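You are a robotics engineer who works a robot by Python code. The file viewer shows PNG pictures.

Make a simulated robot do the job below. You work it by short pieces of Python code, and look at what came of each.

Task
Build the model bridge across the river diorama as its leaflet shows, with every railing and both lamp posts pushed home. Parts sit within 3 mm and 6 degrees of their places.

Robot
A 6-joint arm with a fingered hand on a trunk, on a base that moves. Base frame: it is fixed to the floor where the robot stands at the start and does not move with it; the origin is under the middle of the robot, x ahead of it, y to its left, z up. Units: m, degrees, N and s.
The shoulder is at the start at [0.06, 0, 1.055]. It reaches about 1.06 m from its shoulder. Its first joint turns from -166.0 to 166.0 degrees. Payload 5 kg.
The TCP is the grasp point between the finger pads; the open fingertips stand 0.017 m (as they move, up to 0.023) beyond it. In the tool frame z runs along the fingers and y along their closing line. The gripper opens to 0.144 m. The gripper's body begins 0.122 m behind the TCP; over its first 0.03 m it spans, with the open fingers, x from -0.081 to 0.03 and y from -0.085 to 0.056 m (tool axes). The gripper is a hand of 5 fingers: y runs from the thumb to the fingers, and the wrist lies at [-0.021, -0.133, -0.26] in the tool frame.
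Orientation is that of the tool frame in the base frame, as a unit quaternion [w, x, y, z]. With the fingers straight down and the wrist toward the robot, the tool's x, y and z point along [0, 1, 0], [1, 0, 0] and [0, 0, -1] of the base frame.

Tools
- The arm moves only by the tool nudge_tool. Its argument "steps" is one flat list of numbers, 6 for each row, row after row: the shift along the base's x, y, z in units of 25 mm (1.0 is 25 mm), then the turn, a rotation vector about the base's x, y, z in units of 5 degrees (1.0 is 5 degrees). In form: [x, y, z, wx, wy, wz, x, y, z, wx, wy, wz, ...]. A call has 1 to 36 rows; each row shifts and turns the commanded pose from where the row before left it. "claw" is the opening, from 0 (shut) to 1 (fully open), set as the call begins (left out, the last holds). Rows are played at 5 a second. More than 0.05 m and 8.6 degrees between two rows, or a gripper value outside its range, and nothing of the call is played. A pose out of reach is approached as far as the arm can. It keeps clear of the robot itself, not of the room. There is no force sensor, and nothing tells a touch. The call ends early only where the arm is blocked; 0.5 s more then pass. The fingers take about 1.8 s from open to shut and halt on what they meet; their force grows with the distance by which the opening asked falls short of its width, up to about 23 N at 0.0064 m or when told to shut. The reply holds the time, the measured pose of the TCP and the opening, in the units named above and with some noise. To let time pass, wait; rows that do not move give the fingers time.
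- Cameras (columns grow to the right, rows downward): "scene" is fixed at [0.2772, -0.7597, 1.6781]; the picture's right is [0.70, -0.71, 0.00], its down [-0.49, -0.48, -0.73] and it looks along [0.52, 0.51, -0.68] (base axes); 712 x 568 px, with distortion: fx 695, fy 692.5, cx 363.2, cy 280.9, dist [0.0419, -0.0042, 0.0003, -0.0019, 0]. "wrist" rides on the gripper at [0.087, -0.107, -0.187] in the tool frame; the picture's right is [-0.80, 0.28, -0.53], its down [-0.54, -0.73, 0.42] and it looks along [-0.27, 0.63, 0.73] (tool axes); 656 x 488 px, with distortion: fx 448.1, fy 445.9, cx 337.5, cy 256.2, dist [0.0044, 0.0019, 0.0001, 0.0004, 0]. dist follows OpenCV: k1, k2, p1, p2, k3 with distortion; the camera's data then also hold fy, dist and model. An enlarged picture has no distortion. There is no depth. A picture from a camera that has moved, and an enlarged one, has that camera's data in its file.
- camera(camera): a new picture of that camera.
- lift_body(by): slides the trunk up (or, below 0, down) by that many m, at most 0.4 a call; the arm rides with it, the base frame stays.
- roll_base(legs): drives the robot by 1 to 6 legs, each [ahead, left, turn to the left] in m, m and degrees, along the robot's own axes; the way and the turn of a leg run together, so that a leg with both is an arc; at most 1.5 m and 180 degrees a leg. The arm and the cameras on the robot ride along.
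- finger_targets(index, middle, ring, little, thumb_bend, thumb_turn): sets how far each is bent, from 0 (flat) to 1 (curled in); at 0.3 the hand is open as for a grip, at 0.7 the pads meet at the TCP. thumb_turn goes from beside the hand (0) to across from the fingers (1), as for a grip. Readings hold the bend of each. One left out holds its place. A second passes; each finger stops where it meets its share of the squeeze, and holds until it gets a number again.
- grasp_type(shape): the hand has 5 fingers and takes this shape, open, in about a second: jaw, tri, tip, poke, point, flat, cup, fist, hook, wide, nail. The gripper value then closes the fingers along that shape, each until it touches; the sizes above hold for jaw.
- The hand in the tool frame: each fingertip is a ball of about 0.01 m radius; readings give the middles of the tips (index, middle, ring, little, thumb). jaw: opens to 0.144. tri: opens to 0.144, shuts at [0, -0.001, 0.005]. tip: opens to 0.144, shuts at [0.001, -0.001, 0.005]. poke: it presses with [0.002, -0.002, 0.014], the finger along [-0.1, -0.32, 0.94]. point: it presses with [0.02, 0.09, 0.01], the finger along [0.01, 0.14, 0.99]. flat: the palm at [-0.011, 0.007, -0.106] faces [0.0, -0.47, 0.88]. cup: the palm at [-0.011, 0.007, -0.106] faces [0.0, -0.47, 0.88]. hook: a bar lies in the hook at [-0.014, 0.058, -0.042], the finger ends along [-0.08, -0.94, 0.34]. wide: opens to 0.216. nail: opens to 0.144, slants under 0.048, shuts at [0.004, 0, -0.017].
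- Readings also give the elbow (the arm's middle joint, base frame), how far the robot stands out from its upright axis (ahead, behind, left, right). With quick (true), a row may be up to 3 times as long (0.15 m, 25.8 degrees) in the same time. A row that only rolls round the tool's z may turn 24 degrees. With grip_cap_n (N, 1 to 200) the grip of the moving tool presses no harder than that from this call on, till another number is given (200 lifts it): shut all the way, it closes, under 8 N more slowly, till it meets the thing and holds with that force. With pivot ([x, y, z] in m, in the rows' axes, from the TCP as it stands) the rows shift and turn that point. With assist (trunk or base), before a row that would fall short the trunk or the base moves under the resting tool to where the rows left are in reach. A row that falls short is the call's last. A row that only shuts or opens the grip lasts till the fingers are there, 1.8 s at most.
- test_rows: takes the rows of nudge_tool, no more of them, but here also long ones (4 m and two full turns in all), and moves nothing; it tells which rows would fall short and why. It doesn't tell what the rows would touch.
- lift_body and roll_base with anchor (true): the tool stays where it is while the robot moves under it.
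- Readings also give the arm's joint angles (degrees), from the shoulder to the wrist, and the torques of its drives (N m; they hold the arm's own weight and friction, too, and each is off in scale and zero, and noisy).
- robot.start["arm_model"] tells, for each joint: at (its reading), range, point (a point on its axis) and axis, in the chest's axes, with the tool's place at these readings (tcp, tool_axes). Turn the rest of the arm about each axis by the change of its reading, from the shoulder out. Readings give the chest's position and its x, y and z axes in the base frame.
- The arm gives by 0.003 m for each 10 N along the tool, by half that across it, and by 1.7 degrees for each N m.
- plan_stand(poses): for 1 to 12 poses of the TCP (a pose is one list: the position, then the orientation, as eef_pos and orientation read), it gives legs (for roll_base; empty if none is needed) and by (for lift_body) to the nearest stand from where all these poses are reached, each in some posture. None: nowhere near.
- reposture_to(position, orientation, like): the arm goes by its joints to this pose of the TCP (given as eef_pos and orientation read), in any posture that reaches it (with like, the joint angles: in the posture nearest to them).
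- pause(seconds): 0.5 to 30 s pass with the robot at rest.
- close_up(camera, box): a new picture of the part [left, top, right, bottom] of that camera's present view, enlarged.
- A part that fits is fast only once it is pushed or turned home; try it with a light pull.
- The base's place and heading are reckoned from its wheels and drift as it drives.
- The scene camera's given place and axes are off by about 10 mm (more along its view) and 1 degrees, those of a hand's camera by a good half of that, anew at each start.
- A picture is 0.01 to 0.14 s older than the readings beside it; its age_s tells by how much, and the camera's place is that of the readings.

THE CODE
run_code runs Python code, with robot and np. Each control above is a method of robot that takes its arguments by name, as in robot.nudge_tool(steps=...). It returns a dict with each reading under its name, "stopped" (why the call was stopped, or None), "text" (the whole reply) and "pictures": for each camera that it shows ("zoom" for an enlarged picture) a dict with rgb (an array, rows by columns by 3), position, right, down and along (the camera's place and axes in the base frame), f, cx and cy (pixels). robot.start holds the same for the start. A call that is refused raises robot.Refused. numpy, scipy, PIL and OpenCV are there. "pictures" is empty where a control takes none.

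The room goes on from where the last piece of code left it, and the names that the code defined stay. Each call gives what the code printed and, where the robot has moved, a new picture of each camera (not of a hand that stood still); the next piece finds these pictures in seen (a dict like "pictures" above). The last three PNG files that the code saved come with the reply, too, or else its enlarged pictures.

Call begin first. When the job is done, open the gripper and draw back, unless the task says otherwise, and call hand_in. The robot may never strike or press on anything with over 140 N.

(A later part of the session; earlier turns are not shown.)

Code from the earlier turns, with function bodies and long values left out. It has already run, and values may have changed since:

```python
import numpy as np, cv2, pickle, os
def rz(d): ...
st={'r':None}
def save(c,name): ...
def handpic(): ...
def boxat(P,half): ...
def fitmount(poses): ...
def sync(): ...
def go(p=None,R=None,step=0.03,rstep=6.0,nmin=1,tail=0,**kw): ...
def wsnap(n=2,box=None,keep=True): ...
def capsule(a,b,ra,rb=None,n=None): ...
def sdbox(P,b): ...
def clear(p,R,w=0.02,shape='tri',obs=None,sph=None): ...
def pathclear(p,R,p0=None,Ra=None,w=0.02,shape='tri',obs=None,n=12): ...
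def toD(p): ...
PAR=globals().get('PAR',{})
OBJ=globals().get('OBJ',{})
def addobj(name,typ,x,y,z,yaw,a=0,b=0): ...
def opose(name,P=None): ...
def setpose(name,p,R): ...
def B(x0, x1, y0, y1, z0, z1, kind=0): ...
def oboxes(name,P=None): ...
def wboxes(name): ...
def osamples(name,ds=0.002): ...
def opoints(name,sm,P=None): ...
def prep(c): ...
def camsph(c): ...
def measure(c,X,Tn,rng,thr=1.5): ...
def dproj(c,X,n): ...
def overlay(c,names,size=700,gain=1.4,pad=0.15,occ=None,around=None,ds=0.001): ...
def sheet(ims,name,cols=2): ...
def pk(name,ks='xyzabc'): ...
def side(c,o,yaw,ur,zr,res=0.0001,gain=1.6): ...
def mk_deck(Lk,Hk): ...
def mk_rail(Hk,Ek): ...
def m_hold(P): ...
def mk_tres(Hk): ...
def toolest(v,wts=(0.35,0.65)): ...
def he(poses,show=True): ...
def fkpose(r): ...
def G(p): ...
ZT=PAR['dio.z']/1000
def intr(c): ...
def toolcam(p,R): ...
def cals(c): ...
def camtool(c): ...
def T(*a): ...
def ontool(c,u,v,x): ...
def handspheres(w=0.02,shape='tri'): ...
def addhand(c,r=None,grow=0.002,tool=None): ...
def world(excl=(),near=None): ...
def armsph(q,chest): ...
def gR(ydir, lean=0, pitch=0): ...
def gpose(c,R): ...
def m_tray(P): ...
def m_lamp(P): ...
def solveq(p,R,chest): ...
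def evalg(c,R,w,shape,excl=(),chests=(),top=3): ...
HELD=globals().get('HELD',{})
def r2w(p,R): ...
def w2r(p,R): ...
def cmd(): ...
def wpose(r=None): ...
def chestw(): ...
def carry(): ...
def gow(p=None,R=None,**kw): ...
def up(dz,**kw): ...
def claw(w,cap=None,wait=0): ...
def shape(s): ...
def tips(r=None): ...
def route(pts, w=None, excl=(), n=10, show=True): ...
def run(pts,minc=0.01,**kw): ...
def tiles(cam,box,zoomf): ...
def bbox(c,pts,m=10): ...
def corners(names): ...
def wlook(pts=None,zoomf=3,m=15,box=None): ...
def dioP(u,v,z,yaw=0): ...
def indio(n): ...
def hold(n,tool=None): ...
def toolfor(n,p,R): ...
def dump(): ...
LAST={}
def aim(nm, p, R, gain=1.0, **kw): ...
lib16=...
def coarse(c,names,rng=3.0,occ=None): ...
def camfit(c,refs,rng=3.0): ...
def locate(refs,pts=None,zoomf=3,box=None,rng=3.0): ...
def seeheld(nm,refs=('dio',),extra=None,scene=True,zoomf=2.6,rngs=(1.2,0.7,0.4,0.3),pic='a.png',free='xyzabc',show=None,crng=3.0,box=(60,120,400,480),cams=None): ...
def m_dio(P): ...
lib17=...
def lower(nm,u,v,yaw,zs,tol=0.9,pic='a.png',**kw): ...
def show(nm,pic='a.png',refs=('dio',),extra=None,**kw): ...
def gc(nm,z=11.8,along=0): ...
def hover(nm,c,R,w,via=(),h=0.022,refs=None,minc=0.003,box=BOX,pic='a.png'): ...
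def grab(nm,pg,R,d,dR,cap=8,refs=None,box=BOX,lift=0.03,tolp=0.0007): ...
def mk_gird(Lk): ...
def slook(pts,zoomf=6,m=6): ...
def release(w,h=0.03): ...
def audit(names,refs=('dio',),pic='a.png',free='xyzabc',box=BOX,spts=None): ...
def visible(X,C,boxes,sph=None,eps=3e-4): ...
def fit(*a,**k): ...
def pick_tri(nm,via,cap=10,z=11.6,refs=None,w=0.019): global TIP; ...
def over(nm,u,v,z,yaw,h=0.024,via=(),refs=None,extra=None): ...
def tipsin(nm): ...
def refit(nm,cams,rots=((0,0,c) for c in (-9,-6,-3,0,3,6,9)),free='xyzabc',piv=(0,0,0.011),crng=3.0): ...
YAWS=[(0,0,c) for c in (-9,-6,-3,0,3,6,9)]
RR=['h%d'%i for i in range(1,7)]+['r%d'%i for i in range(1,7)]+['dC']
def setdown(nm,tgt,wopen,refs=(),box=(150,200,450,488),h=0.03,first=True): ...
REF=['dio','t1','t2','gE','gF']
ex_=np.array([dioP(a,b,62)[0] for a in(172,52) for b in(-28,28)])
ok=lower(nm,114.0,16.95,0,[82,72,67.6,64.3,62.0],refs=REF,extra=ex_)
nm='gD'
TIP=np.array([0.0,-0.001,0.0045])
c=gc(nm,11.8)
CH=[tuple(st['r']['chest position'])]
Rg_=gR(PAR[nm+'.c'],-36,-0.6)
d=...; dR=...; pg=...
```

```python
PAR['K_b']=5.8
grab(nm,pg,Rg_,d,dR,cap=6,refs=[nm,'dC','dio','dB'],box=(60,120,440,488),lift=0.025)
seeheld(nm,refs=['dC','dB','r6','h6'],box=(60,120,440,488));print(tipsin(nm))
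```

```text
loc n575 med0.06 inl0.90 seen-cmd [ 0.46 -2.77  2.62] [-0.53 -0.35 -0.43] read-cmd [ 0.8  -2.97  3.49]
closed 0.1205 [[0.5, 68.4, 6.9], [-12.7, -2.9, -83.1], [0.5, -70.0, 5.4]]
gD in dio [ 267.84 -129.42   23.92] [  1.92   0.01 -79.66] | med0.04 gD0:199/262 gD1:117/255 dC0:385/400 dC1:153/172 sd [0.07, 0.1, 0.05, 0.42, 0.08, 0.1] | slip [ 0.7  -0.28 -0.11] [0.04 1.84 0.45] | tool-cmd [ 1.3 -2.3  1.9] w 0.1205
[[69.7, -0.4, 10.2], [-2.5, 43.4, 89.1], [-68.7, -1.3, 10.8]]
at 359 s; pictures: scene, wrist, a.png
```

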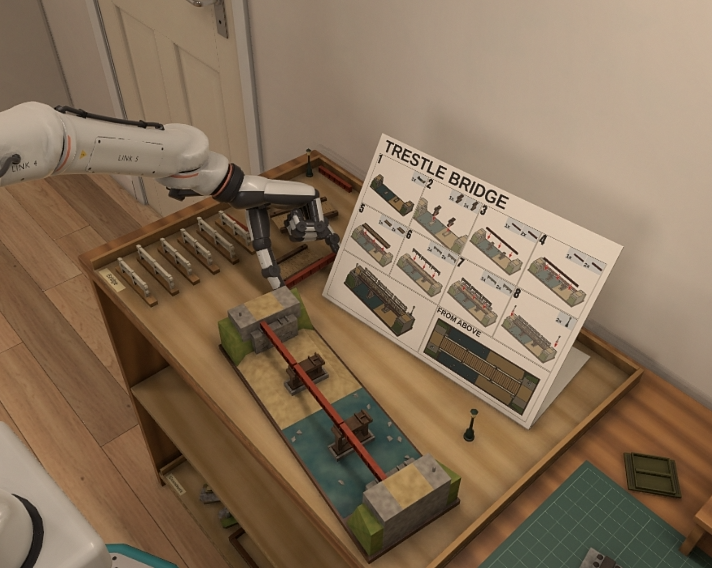

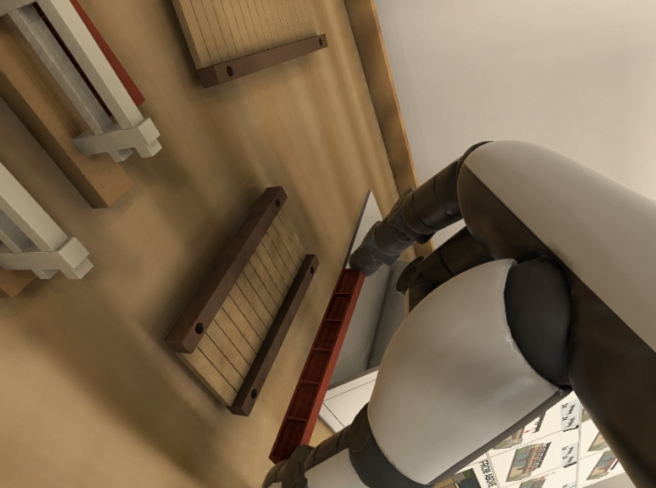

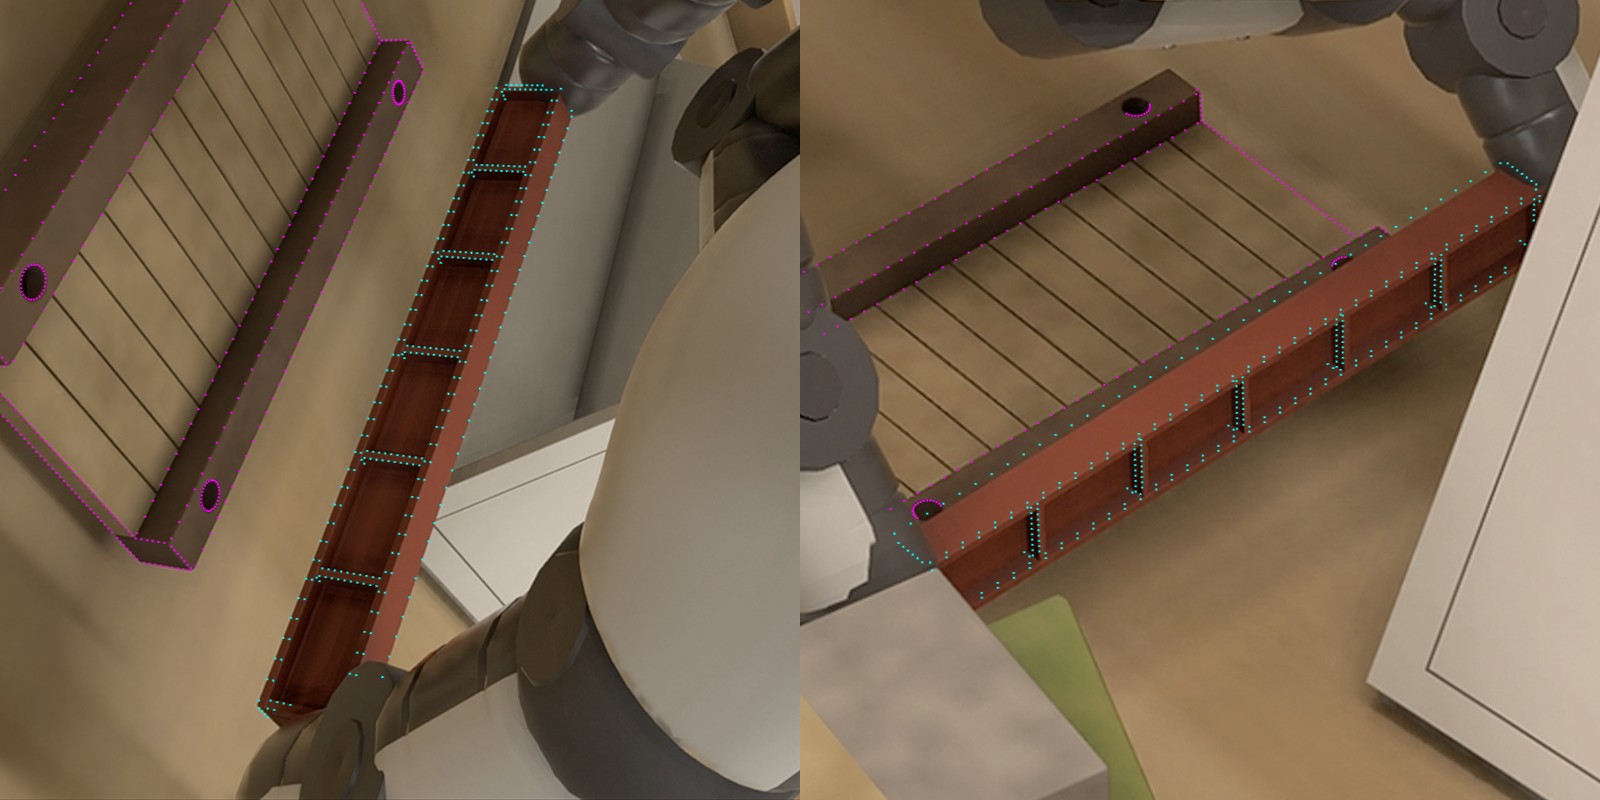

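```python
def depthsearch(nm,w,s,rng=4.0):
    p,R=opose(nm);r=p+R@np.array([0,0,0.008])-w['position'];r/=np.linalg.norm(r);d2=coarse(s,[nm],rng)
    sv_=p-s['position'];sv_/=np.linalg.norm(sv_);rp=r-sv_*(r@sv_);t=(rp@d2)/max(rp@rp,0.05)
    if np.linalg.norm((d2-sv_*(d2@sv_))-t*rp)<0.0009: setpose(nm,p+t*r,R)
src=lib16[lib16.index('def seeheld'):].replace("    i_=fit([nm]+refs","    if len(cams)>1: depthsearch(nm,w,cams[1])\n    i_=fit([nm]+refs");exec(src)
seeheld(nm,refs=['dC','dB','r6','h6'],cams=LAST['cams'],pic='b.png');print(tipsin(nm))
carry();R1=cmd()[1];p1=cmd()[0]
tgt=(np.array([0.733,-0.015,ZT]),rz(-4));pt,Rt=toolfor(nm,*tgt)
pts=[(p1+[-0.01,0.02,0.015],R1),(pt+[0.06,0,0.045],Rt),(pt+[0,0,0.03],Rt),(pt+[0,0,0.008],Rt)]
run(pts,0.004,step=0.015,rstep=4)
setdown(nm,tgt,0.136,RR,(0,120,440,488))
```

```text
gD in dio [ 267.02 -130.06   23.46] [  0.97  -0.06 -79.59] | med0.05 gD0:225/259 gD1:218/253 dC0:386/400 dC1:159/178 sd [0.07, 0.09, 0.05, 0.42, 0.07, 0.08] | slip [-0.46  0.44  0.87] [-0.1  -0.93 -0.03] | tool-cmd [ 1.4 -2.4  1.8] w 0.1205
[[69.3, 0.2, 10.6], [-2.7, 42.9, 90.2], [-69.1, -0.5, 11.3]]
[ 0.867 -0.062  0.863] [-22, 20, 102, -77, 56, 36] e0.0 js1 part-dC:11.6 dC:18.2 leaf:21.4
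[ 0.794 -0.012  0.871] [-31, 15, 108, -80, 67, 39] e0.0 js1 part-dC:21.8 dC:23.9 part-tray:37.3
[ 0.734 -0.012  0.856] [-35, 9, 119, -81, 68, 45] e0.0 js1 dC:22.6 part-dC:23.4 part-tray:30.0
[ 0.734 -0.012  0.834] [-35, 11, 120, -82, 67, 49] e0.0 js0 part-tray:8.0 tray:10.0 dC:17.3
gD in dio [305.19  25.18  10.81] [ -1.13   0.02 -81.75] | med0.05 gD0:210/263 gD1:275/287 h10:40/40 sd [0.06, 0.09, 0.06, 0.39, 0.06, 0.07] | slip [-0.05  0.01  0.12] [-0.   -0.99 -0.01] | tool-cmd [ 0.7 -1.5  2.9] w 0.1205
over target [ 0.6 -1.7 10.8] [-1.1, 0.0, -4.2]
gD in dio [305.75  26.18   0.62] [ -0.12  -0.16 -81.69] | med0.05 gD0:213/261 gD1:272/286 h10:46/46 sd [0.06, 0.1, 0.07, 0.37, 0.06, 0.07] | slip [ 0.06 -0.02 -0.02] [ 0.03  0.04 -0.06] | tool-cmd [ 0.4 -2.5  3.2] w 0.1205
down [-0.2 -0.9  0.6] [-0.1, -0.2, -4.1]
open 0.1326 [[-0.4, 78.2, 5.2], [-12.0, -5.0, -67.3], [0.1, -79.5, 4.0]]
refit {(0, 'gD'): (272, 290)} [732.8, -16.1, 810.0, 0.0, 0.0, -3.6]
n 2452 median mm 0.053 inl 0.93 gD.x=732.76(0.04) gD.y=-16.11(0.04) gD.c=-3.70(0.06)
at 370 s; pictures: scene, wrist, b.png, a.png
```

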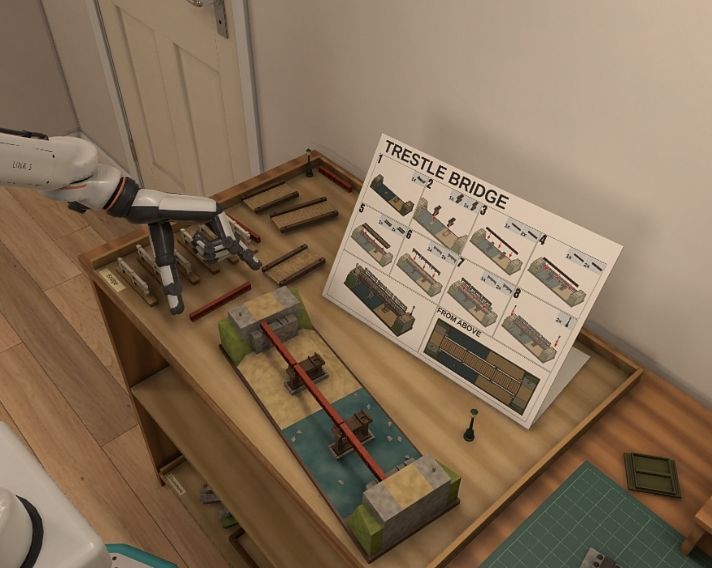

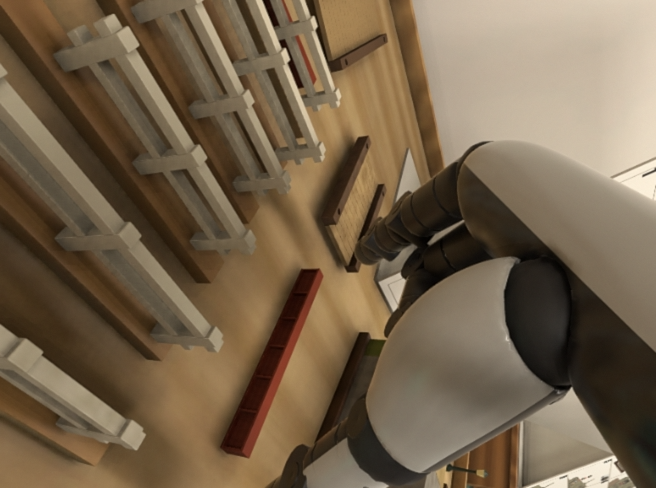

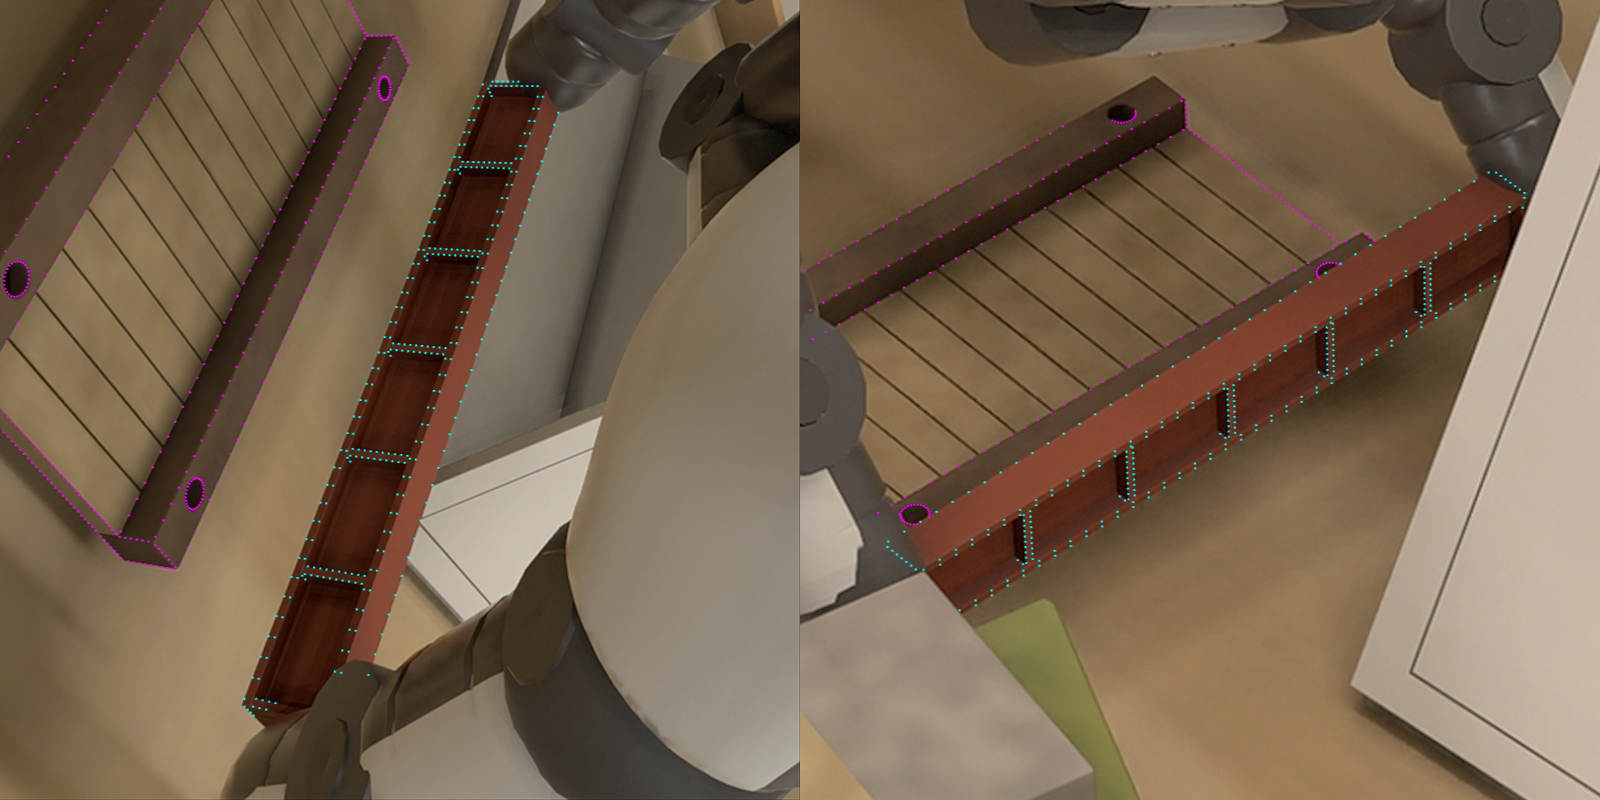

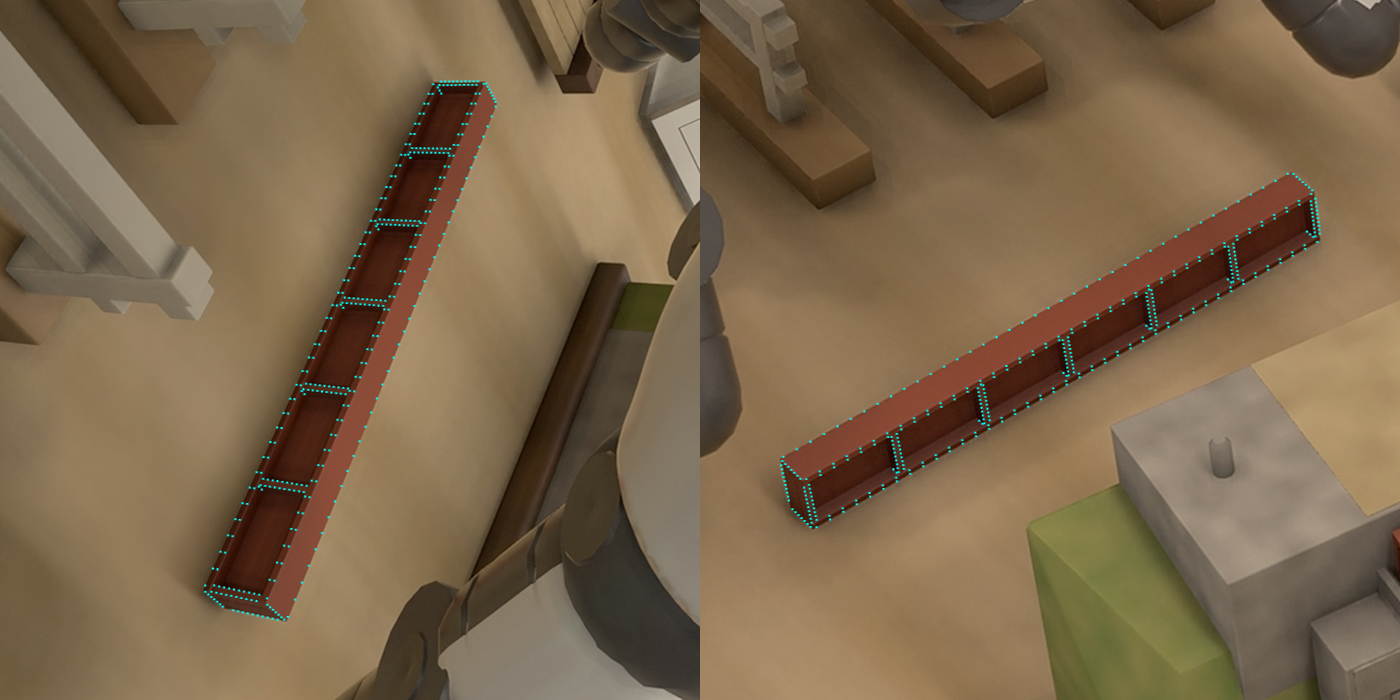

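```python
def pick_tri(nm,via,cap=8,z=11.8,refs=None,w=0.019,yd=None):
    global TIP
    TIP=np.array([0.0,-0.0008,0.0048]);yd=(PAR[nm+'.c'])%180-90 if yd is None else yd;R=gR(yd,0,-3.0);c=gc(nm,z)
    pg,d,dR=hover(nm,c,R,w,via=list(via)+[(gpose(c,R)+[-0.0,0,0.10],R)],pic=None,refs=refs)
    grab(nm,pg,R,d,dR,cap=cap,refs=refs);seeheld(nm,refs=[r for r in (refs or []) if r!=nm]);carry();print(tipsin(nm))
up(0.10);shape('tri');claw(0.019)
pick_tri(nm,[(np.array([0.74,-0.02,0.97]),gR(-45,-10))],refs=[nm,'dC','dio']+RR[:-1],yd=PAR[nm+'.c']-90)
REF=['dio','t1','t2','gE','gF','gB'];ex_=np.array([dioP(a,b,62)[0] for a in(-72,72) for b in(-28,28)])
over(nm,0.15,-17.1,62.0,0.16,refs=REF,extra=ex_,via=[(np.array([0.73,-0.12,0.98]),gR(-50,0,-3))]);print(tipsin(nm))
```

```text
[ 0.74 -0.02  0.97] [-27, 4, 102, -66, 88, 54] e0.0 js3 dio:94.1 gD:111.2 r4:113.5
[ 0.733 -0.017  0.927] [-28, 17, 93, -71, 114, 89] e0.0 js4 dio:66.7 gD:88.8 r3:89.4
[ 0.733 -0.017  0.849] [-28, 21, 99, -65, 102, 100] e0.0 js1 gD:14.6 tray:23.1 dio:32.3
loc n583 med0.06 inl0.90 seen-cmd [-0.46 -1.91  3.66] [-0.24  0.38 -0.36] read-cmd [-0.32 -2.43  4.35]
tips [[11.8, 19.3, 5.2], [-11.9, 19.0, 6.5], [0.3, -20.5, 4.4]] w 0.0184
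loc n537 med0.06 inl0.92 seen-cmd [ 0.19 -2.35  2.77] [-0.27  0.54 -0.24] read-cmd [ 0.3  -1.51  2.45]
closed 0.0001 [[13.1, 7.7, 7.1], [-11.7, 11.2, 5.2], [0.5, -14.5, 5.9]]
gD in dio [308.51  27.86  27.25] [ -0.34   0.69 -81.65] | med0.07 gD0:50/123 gD1:34/166 dC0:233/248 dC1:84/94 sd [0.14, 0.23, 0.19, 0.96, 0.36, 0.22] | slip [-0.9  -2.52  2.64] [-0.68 -0.85  0.45] | tool-cmd [-0.1 -1.7  2.8] w 0.0012
[[13.2, -12.6, 13.8], [-10.9, -14.6, 14.5], [1.1, 11.1, 12.9]]
[ 0.713 -0.014  0.96 ] [-29, 12, 94, -73, 118, 86] e0.0 js2 part-tray:34.7 tray:39.4 dio:43.7
[ 0.73 -0.12  0.98] [-15, -9, 115, -62, 72, 61] e0.0 js5 part-dio:64.1 dio:69.0 part-gB:76.3
[ 0.713 -0.324  0.961] [31, -10, 119, 12, 42, -45] e0.0 js15 part-gE:61.3 part-dio:61.4 part-gF:62.2
[ 0.713 -0.324  0.915] [31, -8, 123, 18, 34, -48] e0.0 js1 part-t2:19.3 part-t1:19.3 gE:22.9
gD in dio [ -1.35 -19.01  89.71] [0.07 1.83 1.78] | med0.06 gD0:71/123 gD1:51/154 dio0:173/209 dio1:153/174 sd [0.19, 0.29, 0.37, 0.72, 0.64, 0.34] | slip [ 0.24  0.4  -0.95] [ 0.24 -1.46 -2.23] | tool-cmd [ 1.1 -1.9  2.7] w 0.0009
[[12.2, -12.7, 13.3], [-12.0, -13.8, 13.2], [0.7, 11.4, 13.8]]
at 397 s; pictures: scene, wrist, a.png
```

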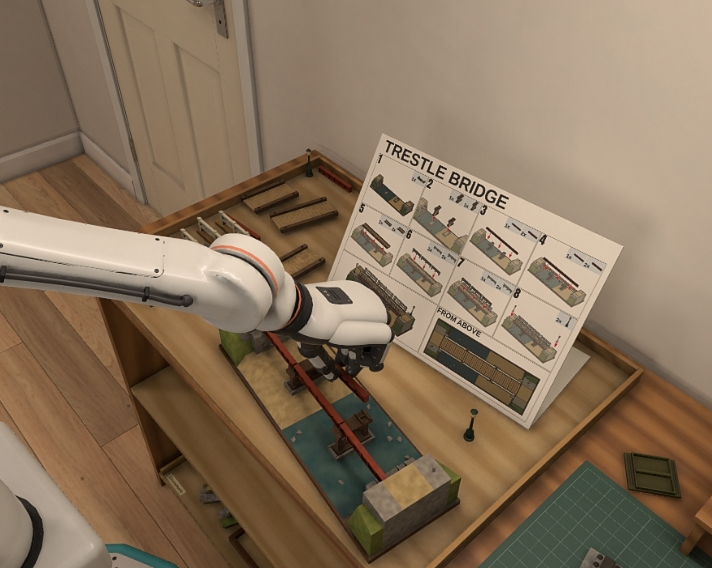

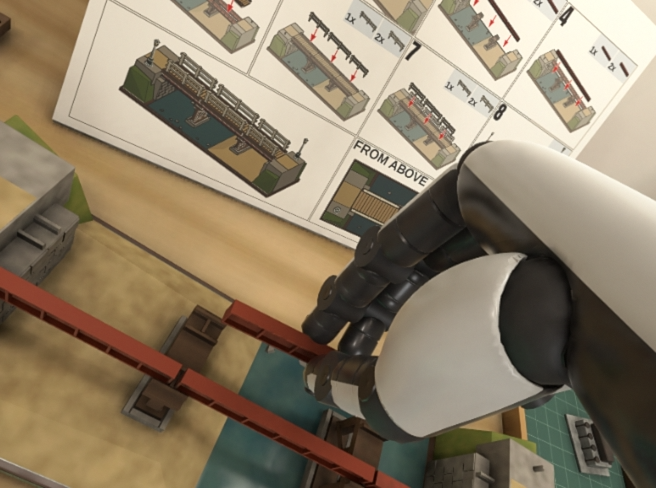

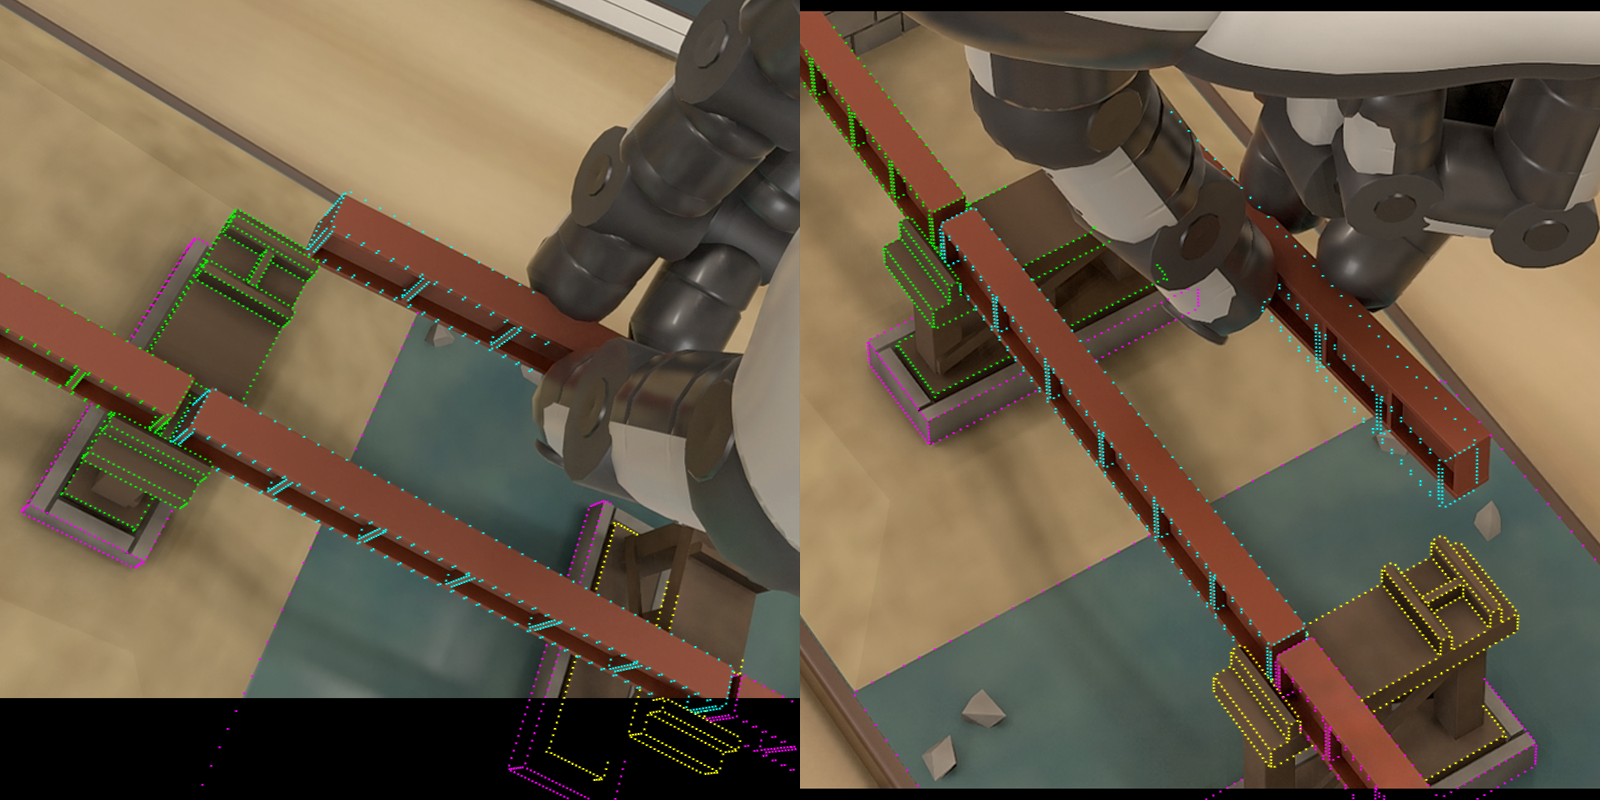

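```python
def reseat(nm,refs,rots=YAWS,extra=None,pic='a.png'):
    cams=LAST['cams'];refit(nm,cams[:1],rots);hold(nm,camtool(cams[0]));seeheld(nm,refs=refs,extra=extra,cams=cams,pic=pic);print(tipsin(nm),tips())
reseat(nm,REF,[(0,b,c) for b in(-2,1) for c in(-9,-6,-3,0,3,6,9)],ex_)
```

```text
refit {(0, 'gD'): (109, 123)} [711.7, -325.2, 900.3, 0.7, 0.8, 82.1]
gD in dio [ -0.6  -19.56  90.45] [0.67 0.26 4.73] | med0.06 gD0:105/124 gD1:120/151 dio0:172/208 dio1:154/174 sd [0.1, 0.18, 0.21, 0.36, 0.4, 0.22] | slip [ 0.22 -0.11 -0.15] [-0.03  0.53 -0.23] | tool-cmd [ 1.1 -2.   2.7] w 0.0009
[[11.2, -12.5, 12.3], [-13.0, -12.4, 12.9], [1.0, 12.0, 12.9]] [[12.4, 9.3, 6.1], [-11.7, 11.2, 5.2], [0.3, -14.3, 4.0]]
at 397 s; pictures: a.png
```

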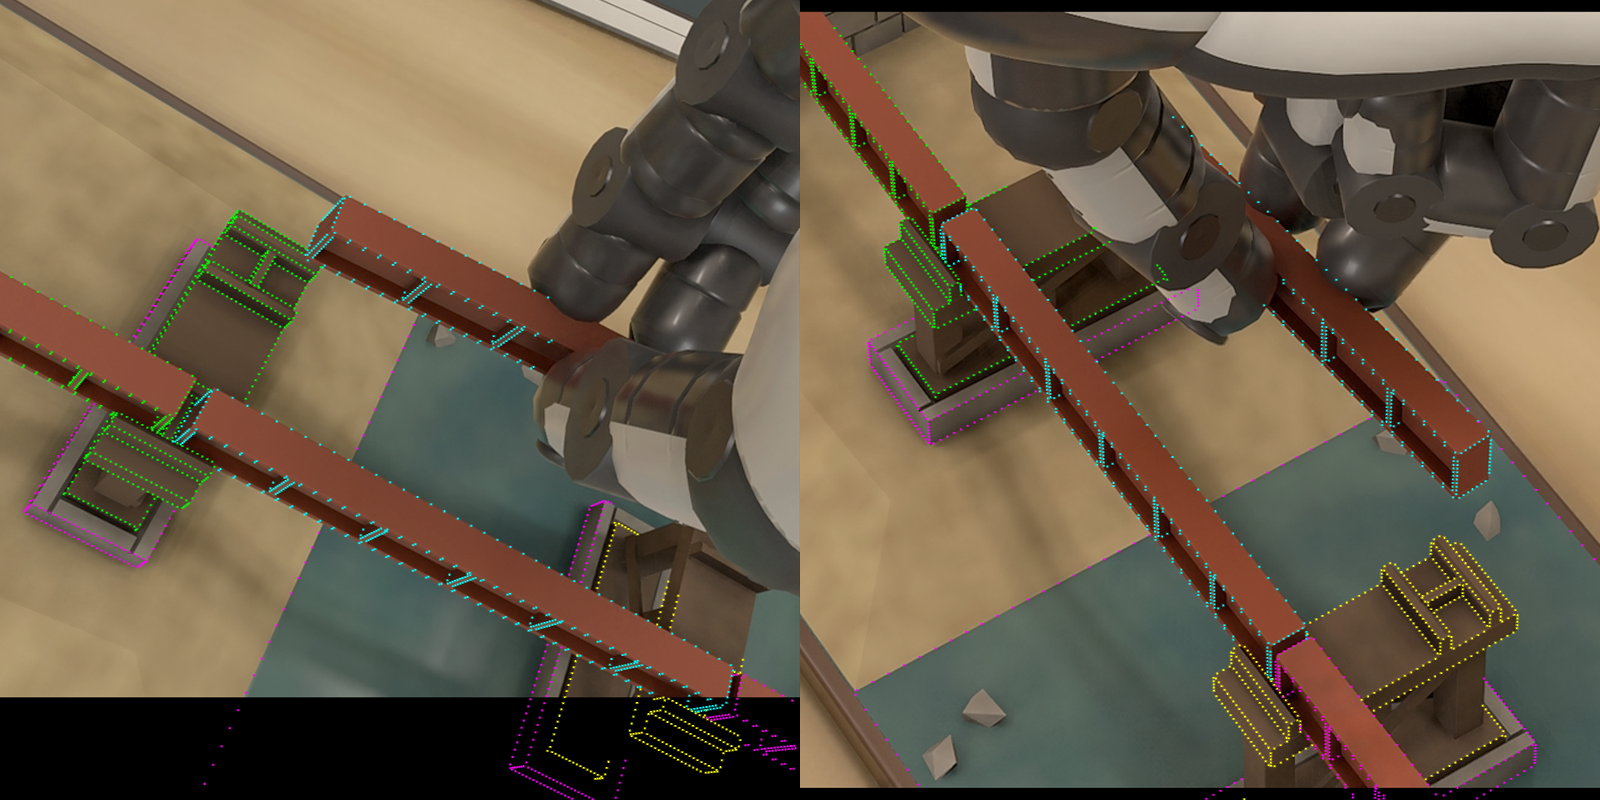

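```python
_see0=seeheld
def seeheld(nm,refs=('dio',),**kw):
    cams=_see0(nm,refs=refs,**kw);a,b=LAST['info']['cams'].get((0,nm),(0,1));a2,b2=LAST['info']['cams'].get((1,nm),(1,1))
    if (a/b<0.74 or a2/b2<0.45) and kw.get('free','xyzabc')=='xyzabc':
        refit(nm,cams[:1],[(0,b,c) for b in(-2,1) for c in(-9,-6,-3,0,3,6,9)],piv=(0,0,0.02 if OBJ[nm][0]=='r' else 0.011))
        if nm in HELD: hold(nm,camtool(cams[0]))
        kw['cams']=cams;cams=_see0(nm,refs=refs,**kw);a,b=LAST['info']['cams'].get((0,nm),(0,1))
    LAST['good']=a/b>0.7
    return cams
exec(lib17.replace("if e>(tol if i else 2.0) or ea>2.0:","if e>(tol if i else 2.0) or ea>2.0 or not LAST['good']:"))
ok=lower(nm,0.15,-17.1,0.16,[80,72,67.6,64.3,62.1],refs=REF,extra=ex_);print(tipsin(nm),tips())
```

```text
gD in dio [  0.45 -16.85  79.7 ] [ 0.36 -0.01  0.45] | med0.06 gD0:102/123 gD1:125/155 dio0:156/188 dio1:144/164 sd [0.09, 0.18, 0.21, 0.36, 0.39, 0.21] | slip [-0.06  0.09  0.22] [ 0.05 -0.02  0.01] | tool-cmd [ 1.  -1.5  2.6] w 0.0009
gD in dio [  0.53 -17.21  72.02] [-0.33 -0.28  0.06] | med0.05 gD0:103/123 gD1:125/154 dio0:149/177 dio1:140/159 sd [0.09, 0.2, 0.22, 0.37, 0.4, 0.22] | slip [ 0.1  -0.06 -0.15] [-0.03  0.17 -0.08] | tool-cmd [ 1.1 -1.3  2.5] w 0.0009
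gD in dio [  0.75 -17.05  68.08] [-0.06  0.13  0.09] | med0.06 gD0:107/124 gD1:129/153 dio0:155/181 dio1:139/157 sd [0.09, 0.18, 0.22, 0.36, 0.38, 0.2] | slip [ 0.02 -0.03 -0.09] [-0.04  0.01 -0.02] | tool-cmd [ 1.2 -0.7  2.9] w 0.0009
gD in dio [ -0.24 -17.31  63.58] [-0.13  0.17  0.56] | med0.05 gD0:103/115 gD1:114/142 dio0:157/180 dio1:136/150 sd [0.09, 0.2, 0.21, 0.37, 0.41, 0.22] | slip [-0.01  0.02  0.  ] [-0.08 -0.05  0.03] | tool-cmd [ 1.3 -1.1  2.2] w 0.0009
gD in dio [ -0.24 -17.15  62.77] [0.36 0.16 0.11] | med0.09 gD0:102/115 gD1:109/137 dio0:131/177 dio1:76/147 sd [0.1, 0.22, 0.24, 0.39, 0.45, 0.24] | slip [-0.09  0.15  0.11] [ 0.1  -0.21 -0.03] | tool-cmd [ 1.2 -1.4  3. ] w 0.0009
[[11.2, -12.4, 12.4], [-13.0, -12.3, 13.0], [1.0, 12.2, 13.0]] [[12.4, 9.3, 6.1], [-11.7, 11.2, 5.2], [0.3, -14.3, 4.0]]
at 403 s; pictures: scene, wrist, a.png
```

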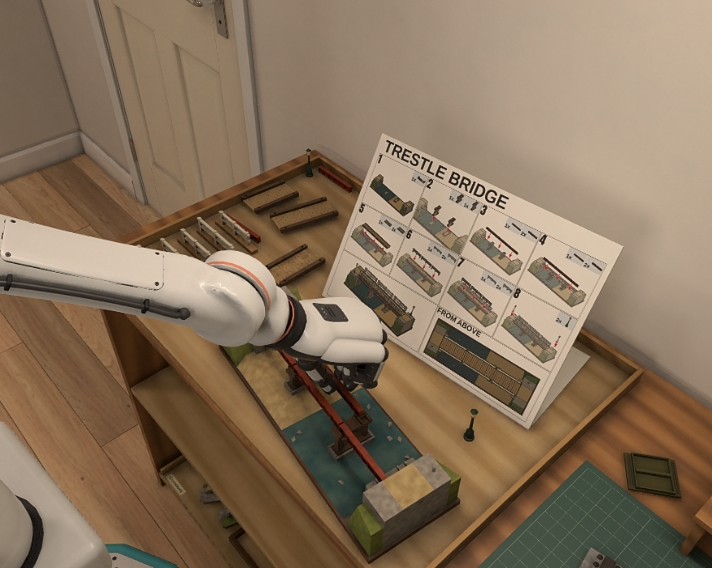

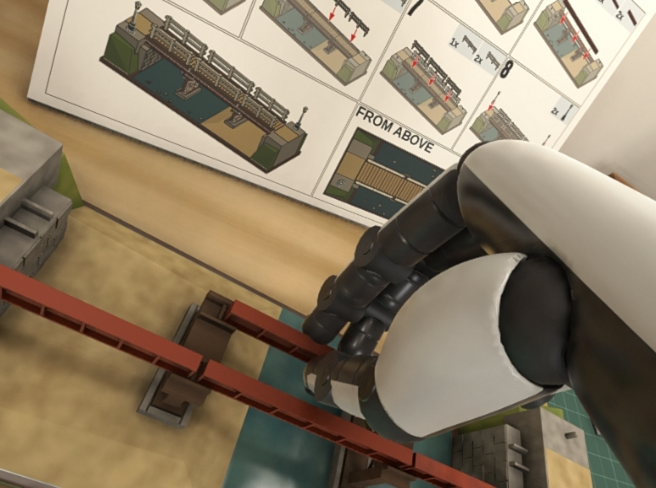

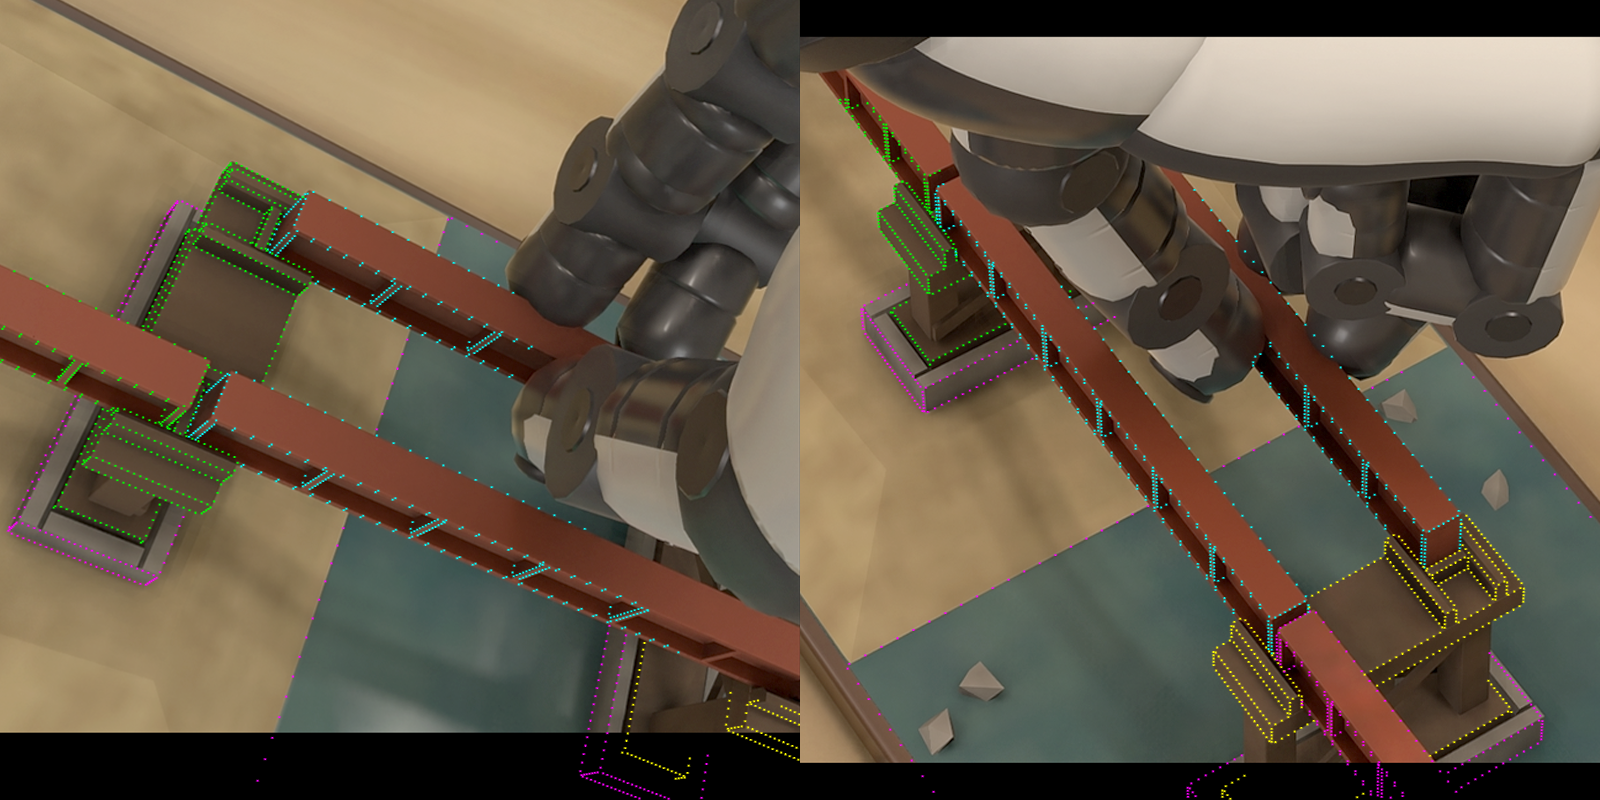

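```python
release(0.014,0.045);audit([nm,'t1','t2','gE']);dump()
```

```text
open 0.0145 [[13.0, 18.0, 5.4], [-12.5, 17.2, 5.6], [0.2, -17.6, 3.8]]
  gD [  0.04 -17.08  62.03] [-0.34 -0.26  0.13] 0:93/164 1:164/209
  t1 [62.25  0.36 24.34] [-0.02 -0.14 -0.  ] 0:141/250 1:113/147
  t2 [-62.12   0.17  10.91] [   0.22    0.14 -179.99] 0:27/40 1:220/250
  gE [-0.31 17.24 62.48] [-0.92  0.09 -0.  ] 0:203/276 1:115/269
at 408 s; pictures: scene, wrist, a.png
```

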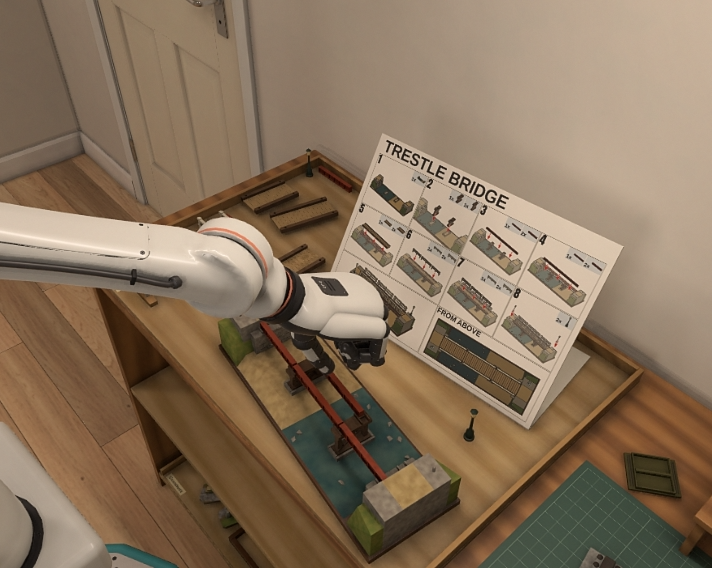

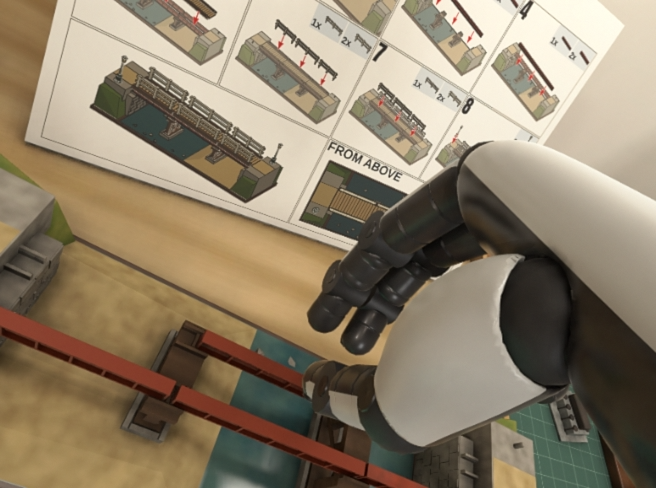

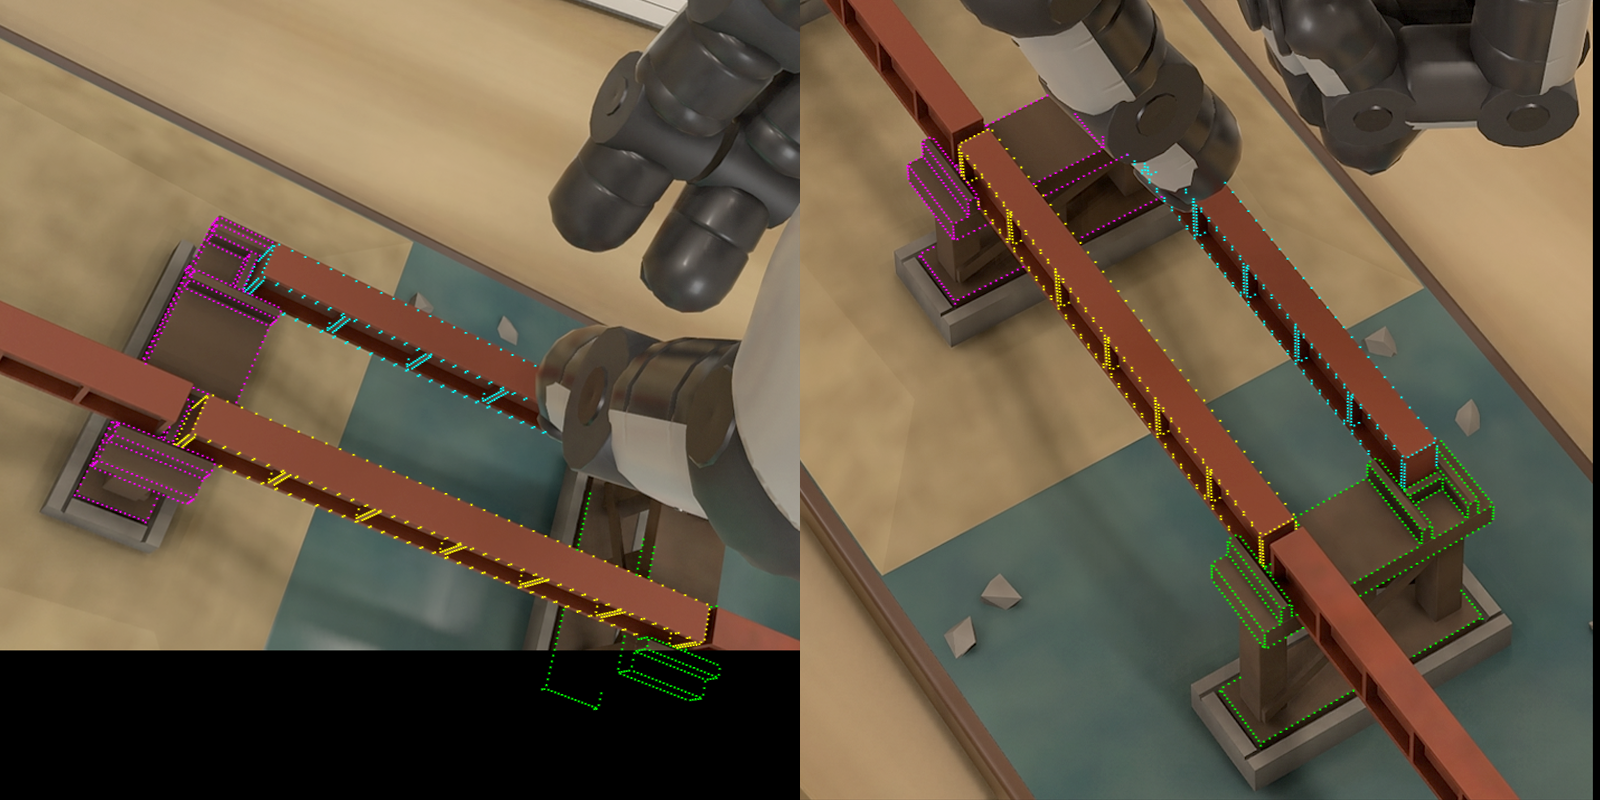

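```python
up(0.07);shape('tip');claw(0.107,wait=1);print(tips(),st['r']['grip_width'])
def rimclear(c,R,w,sh='tip'):
    sph=handspheres(w,sh);P_=gpose(c,R)+sph[:,:3]@R.T;return round(1000*min((sdbox(P_,b)-sph[:,3]).min() for b in wboxes('tray')[:3]),1)
nm='gC';TIP=np.array([0.0,-0.001,0.005]);c=gc(nm,11.8,-1.0)
for lean in(-5,0,8): R=gR(PAR[nm+'.c']-180,lean,-0.8);print(lean,evalg(c,R,0.107,'tip',[nm],CH,4),rimclear(c,R,0.107))
Rg_=gR(PAR[nm+'.c']-180,4,-0.8);pg=gpose(c,Rg_)
route([(np.array([0.78,-0.10,1.0]),gR(-45,0)),(pg+[0,0,0.11],Rg_),(pg+[0,0,0.024],Rg_),(pg,Rg_)],excl=[nm])
```

```text
[[-0.3, 63.2, 6.3], [-12.7, -4.9, -65.7], [-0.2, -64.6, 4.0]] 0.1082
-5 tray:1.4 h6:2.7 r6:13.5 r5:29.0 | [-30, 61, 35, -82, 135, 65] e0 arm261 3.3
0 tray:1.4 h6:2.7 r6:11.0 r5:23.5 | [-31, 55, 47, -75, 123, 79] e0 arm284 3.4
8 tray:1.4 h6:2.6 r6:7.5 r5:14.4 | [-32, 47, 60, -70, 109, 96] e0 arm300 3.5
[ 0.78 -0.1   1.  ] [-14, -2, 104, -56, 72, 51] e0.0 js12 dio:95.8 gB:99.8 gE:101.1
[0.885 0.112 0.937] [-32, 50, 40, -85, 135, 68] e0.0 js13 r6:78.0 r5:88.0 tray:91.4
[0.885 0.112 0.851] [-32, 50, 52, -74, 119, 84] e0.0 js2 tray:11.0 r6:15.5 h6:19.8
[0.885 0.112 0.827] [-32, 51, 54, -72, 115, 88] e0.0 js0 tray:1.4 h6:3.0 r6:9.1
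at 412 s; pictures: scene, wrist
```

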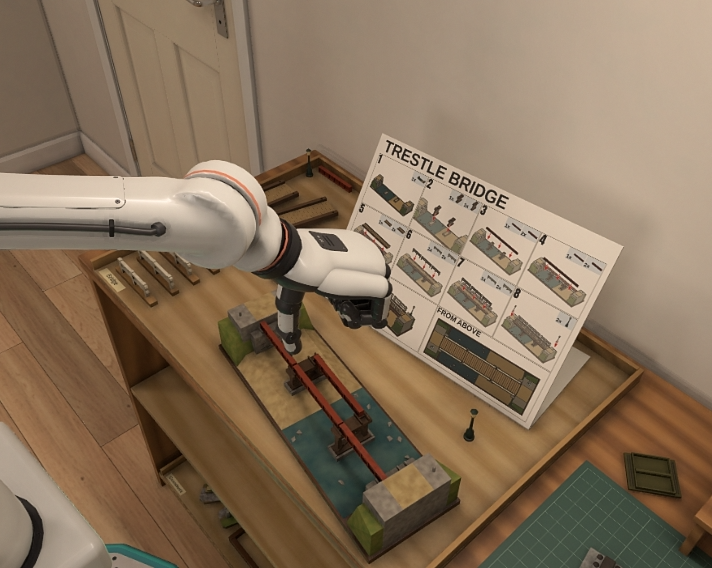

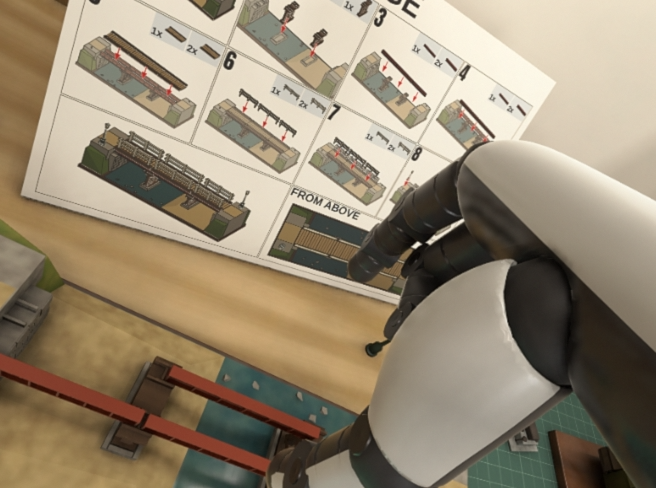

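```python
c=gc(nm,11.8,-0.4)+np.array([0.0006,0,0]);pg=gpose(c,Rg_)
pg,d,dR=hover(nm,c,Rg_,0.107,via=[(np.array([0.78,-0.10,1.0]),gR(-45,0)),(pg+[0,0,0.11],Rg_)],refs=[nm,'r6','h6','dB','dA','dC','tray'],h=0.024,box=(60,120,440,488))
s=slook(corners([nm]),m=12);save(overlay(s,[nm,'tray'],700,around=corners([nm]),pad=0.4),'b.png')
```

```text
[ 0.78 -0.1   1.  ] [-14, -2, 104, -56, 72, 51] e0.0 js12 dio:95.8 gB:99.8 gE:101.2
[0.886 0.113 0.937] [-32, 50, 39, -85, 135, 67] e0.0 js13 r6:78.0 r5:88.2 tray:91.3
[0.886 0.113 0.851] [-32, 50, 51, -74, 119, 84] e0.0 js2 tray:10.4 gC:15.6 r6:15.8
loc n1447 med0.06 inl0.90 seen-cmd [ 0.98 -1.41  3.1 ] [-0.07  0.44 -0.2 ] read-cmd [ 1.06 -2.04  3.71]
tips [[-0.3, 63.2, 6.3], [-12.7, -4.9, -65.7], [-0.2, -64.6, 4.0]] w 0.1085
at 419 s; pictures: scene, wrist, a.png, b.png
```

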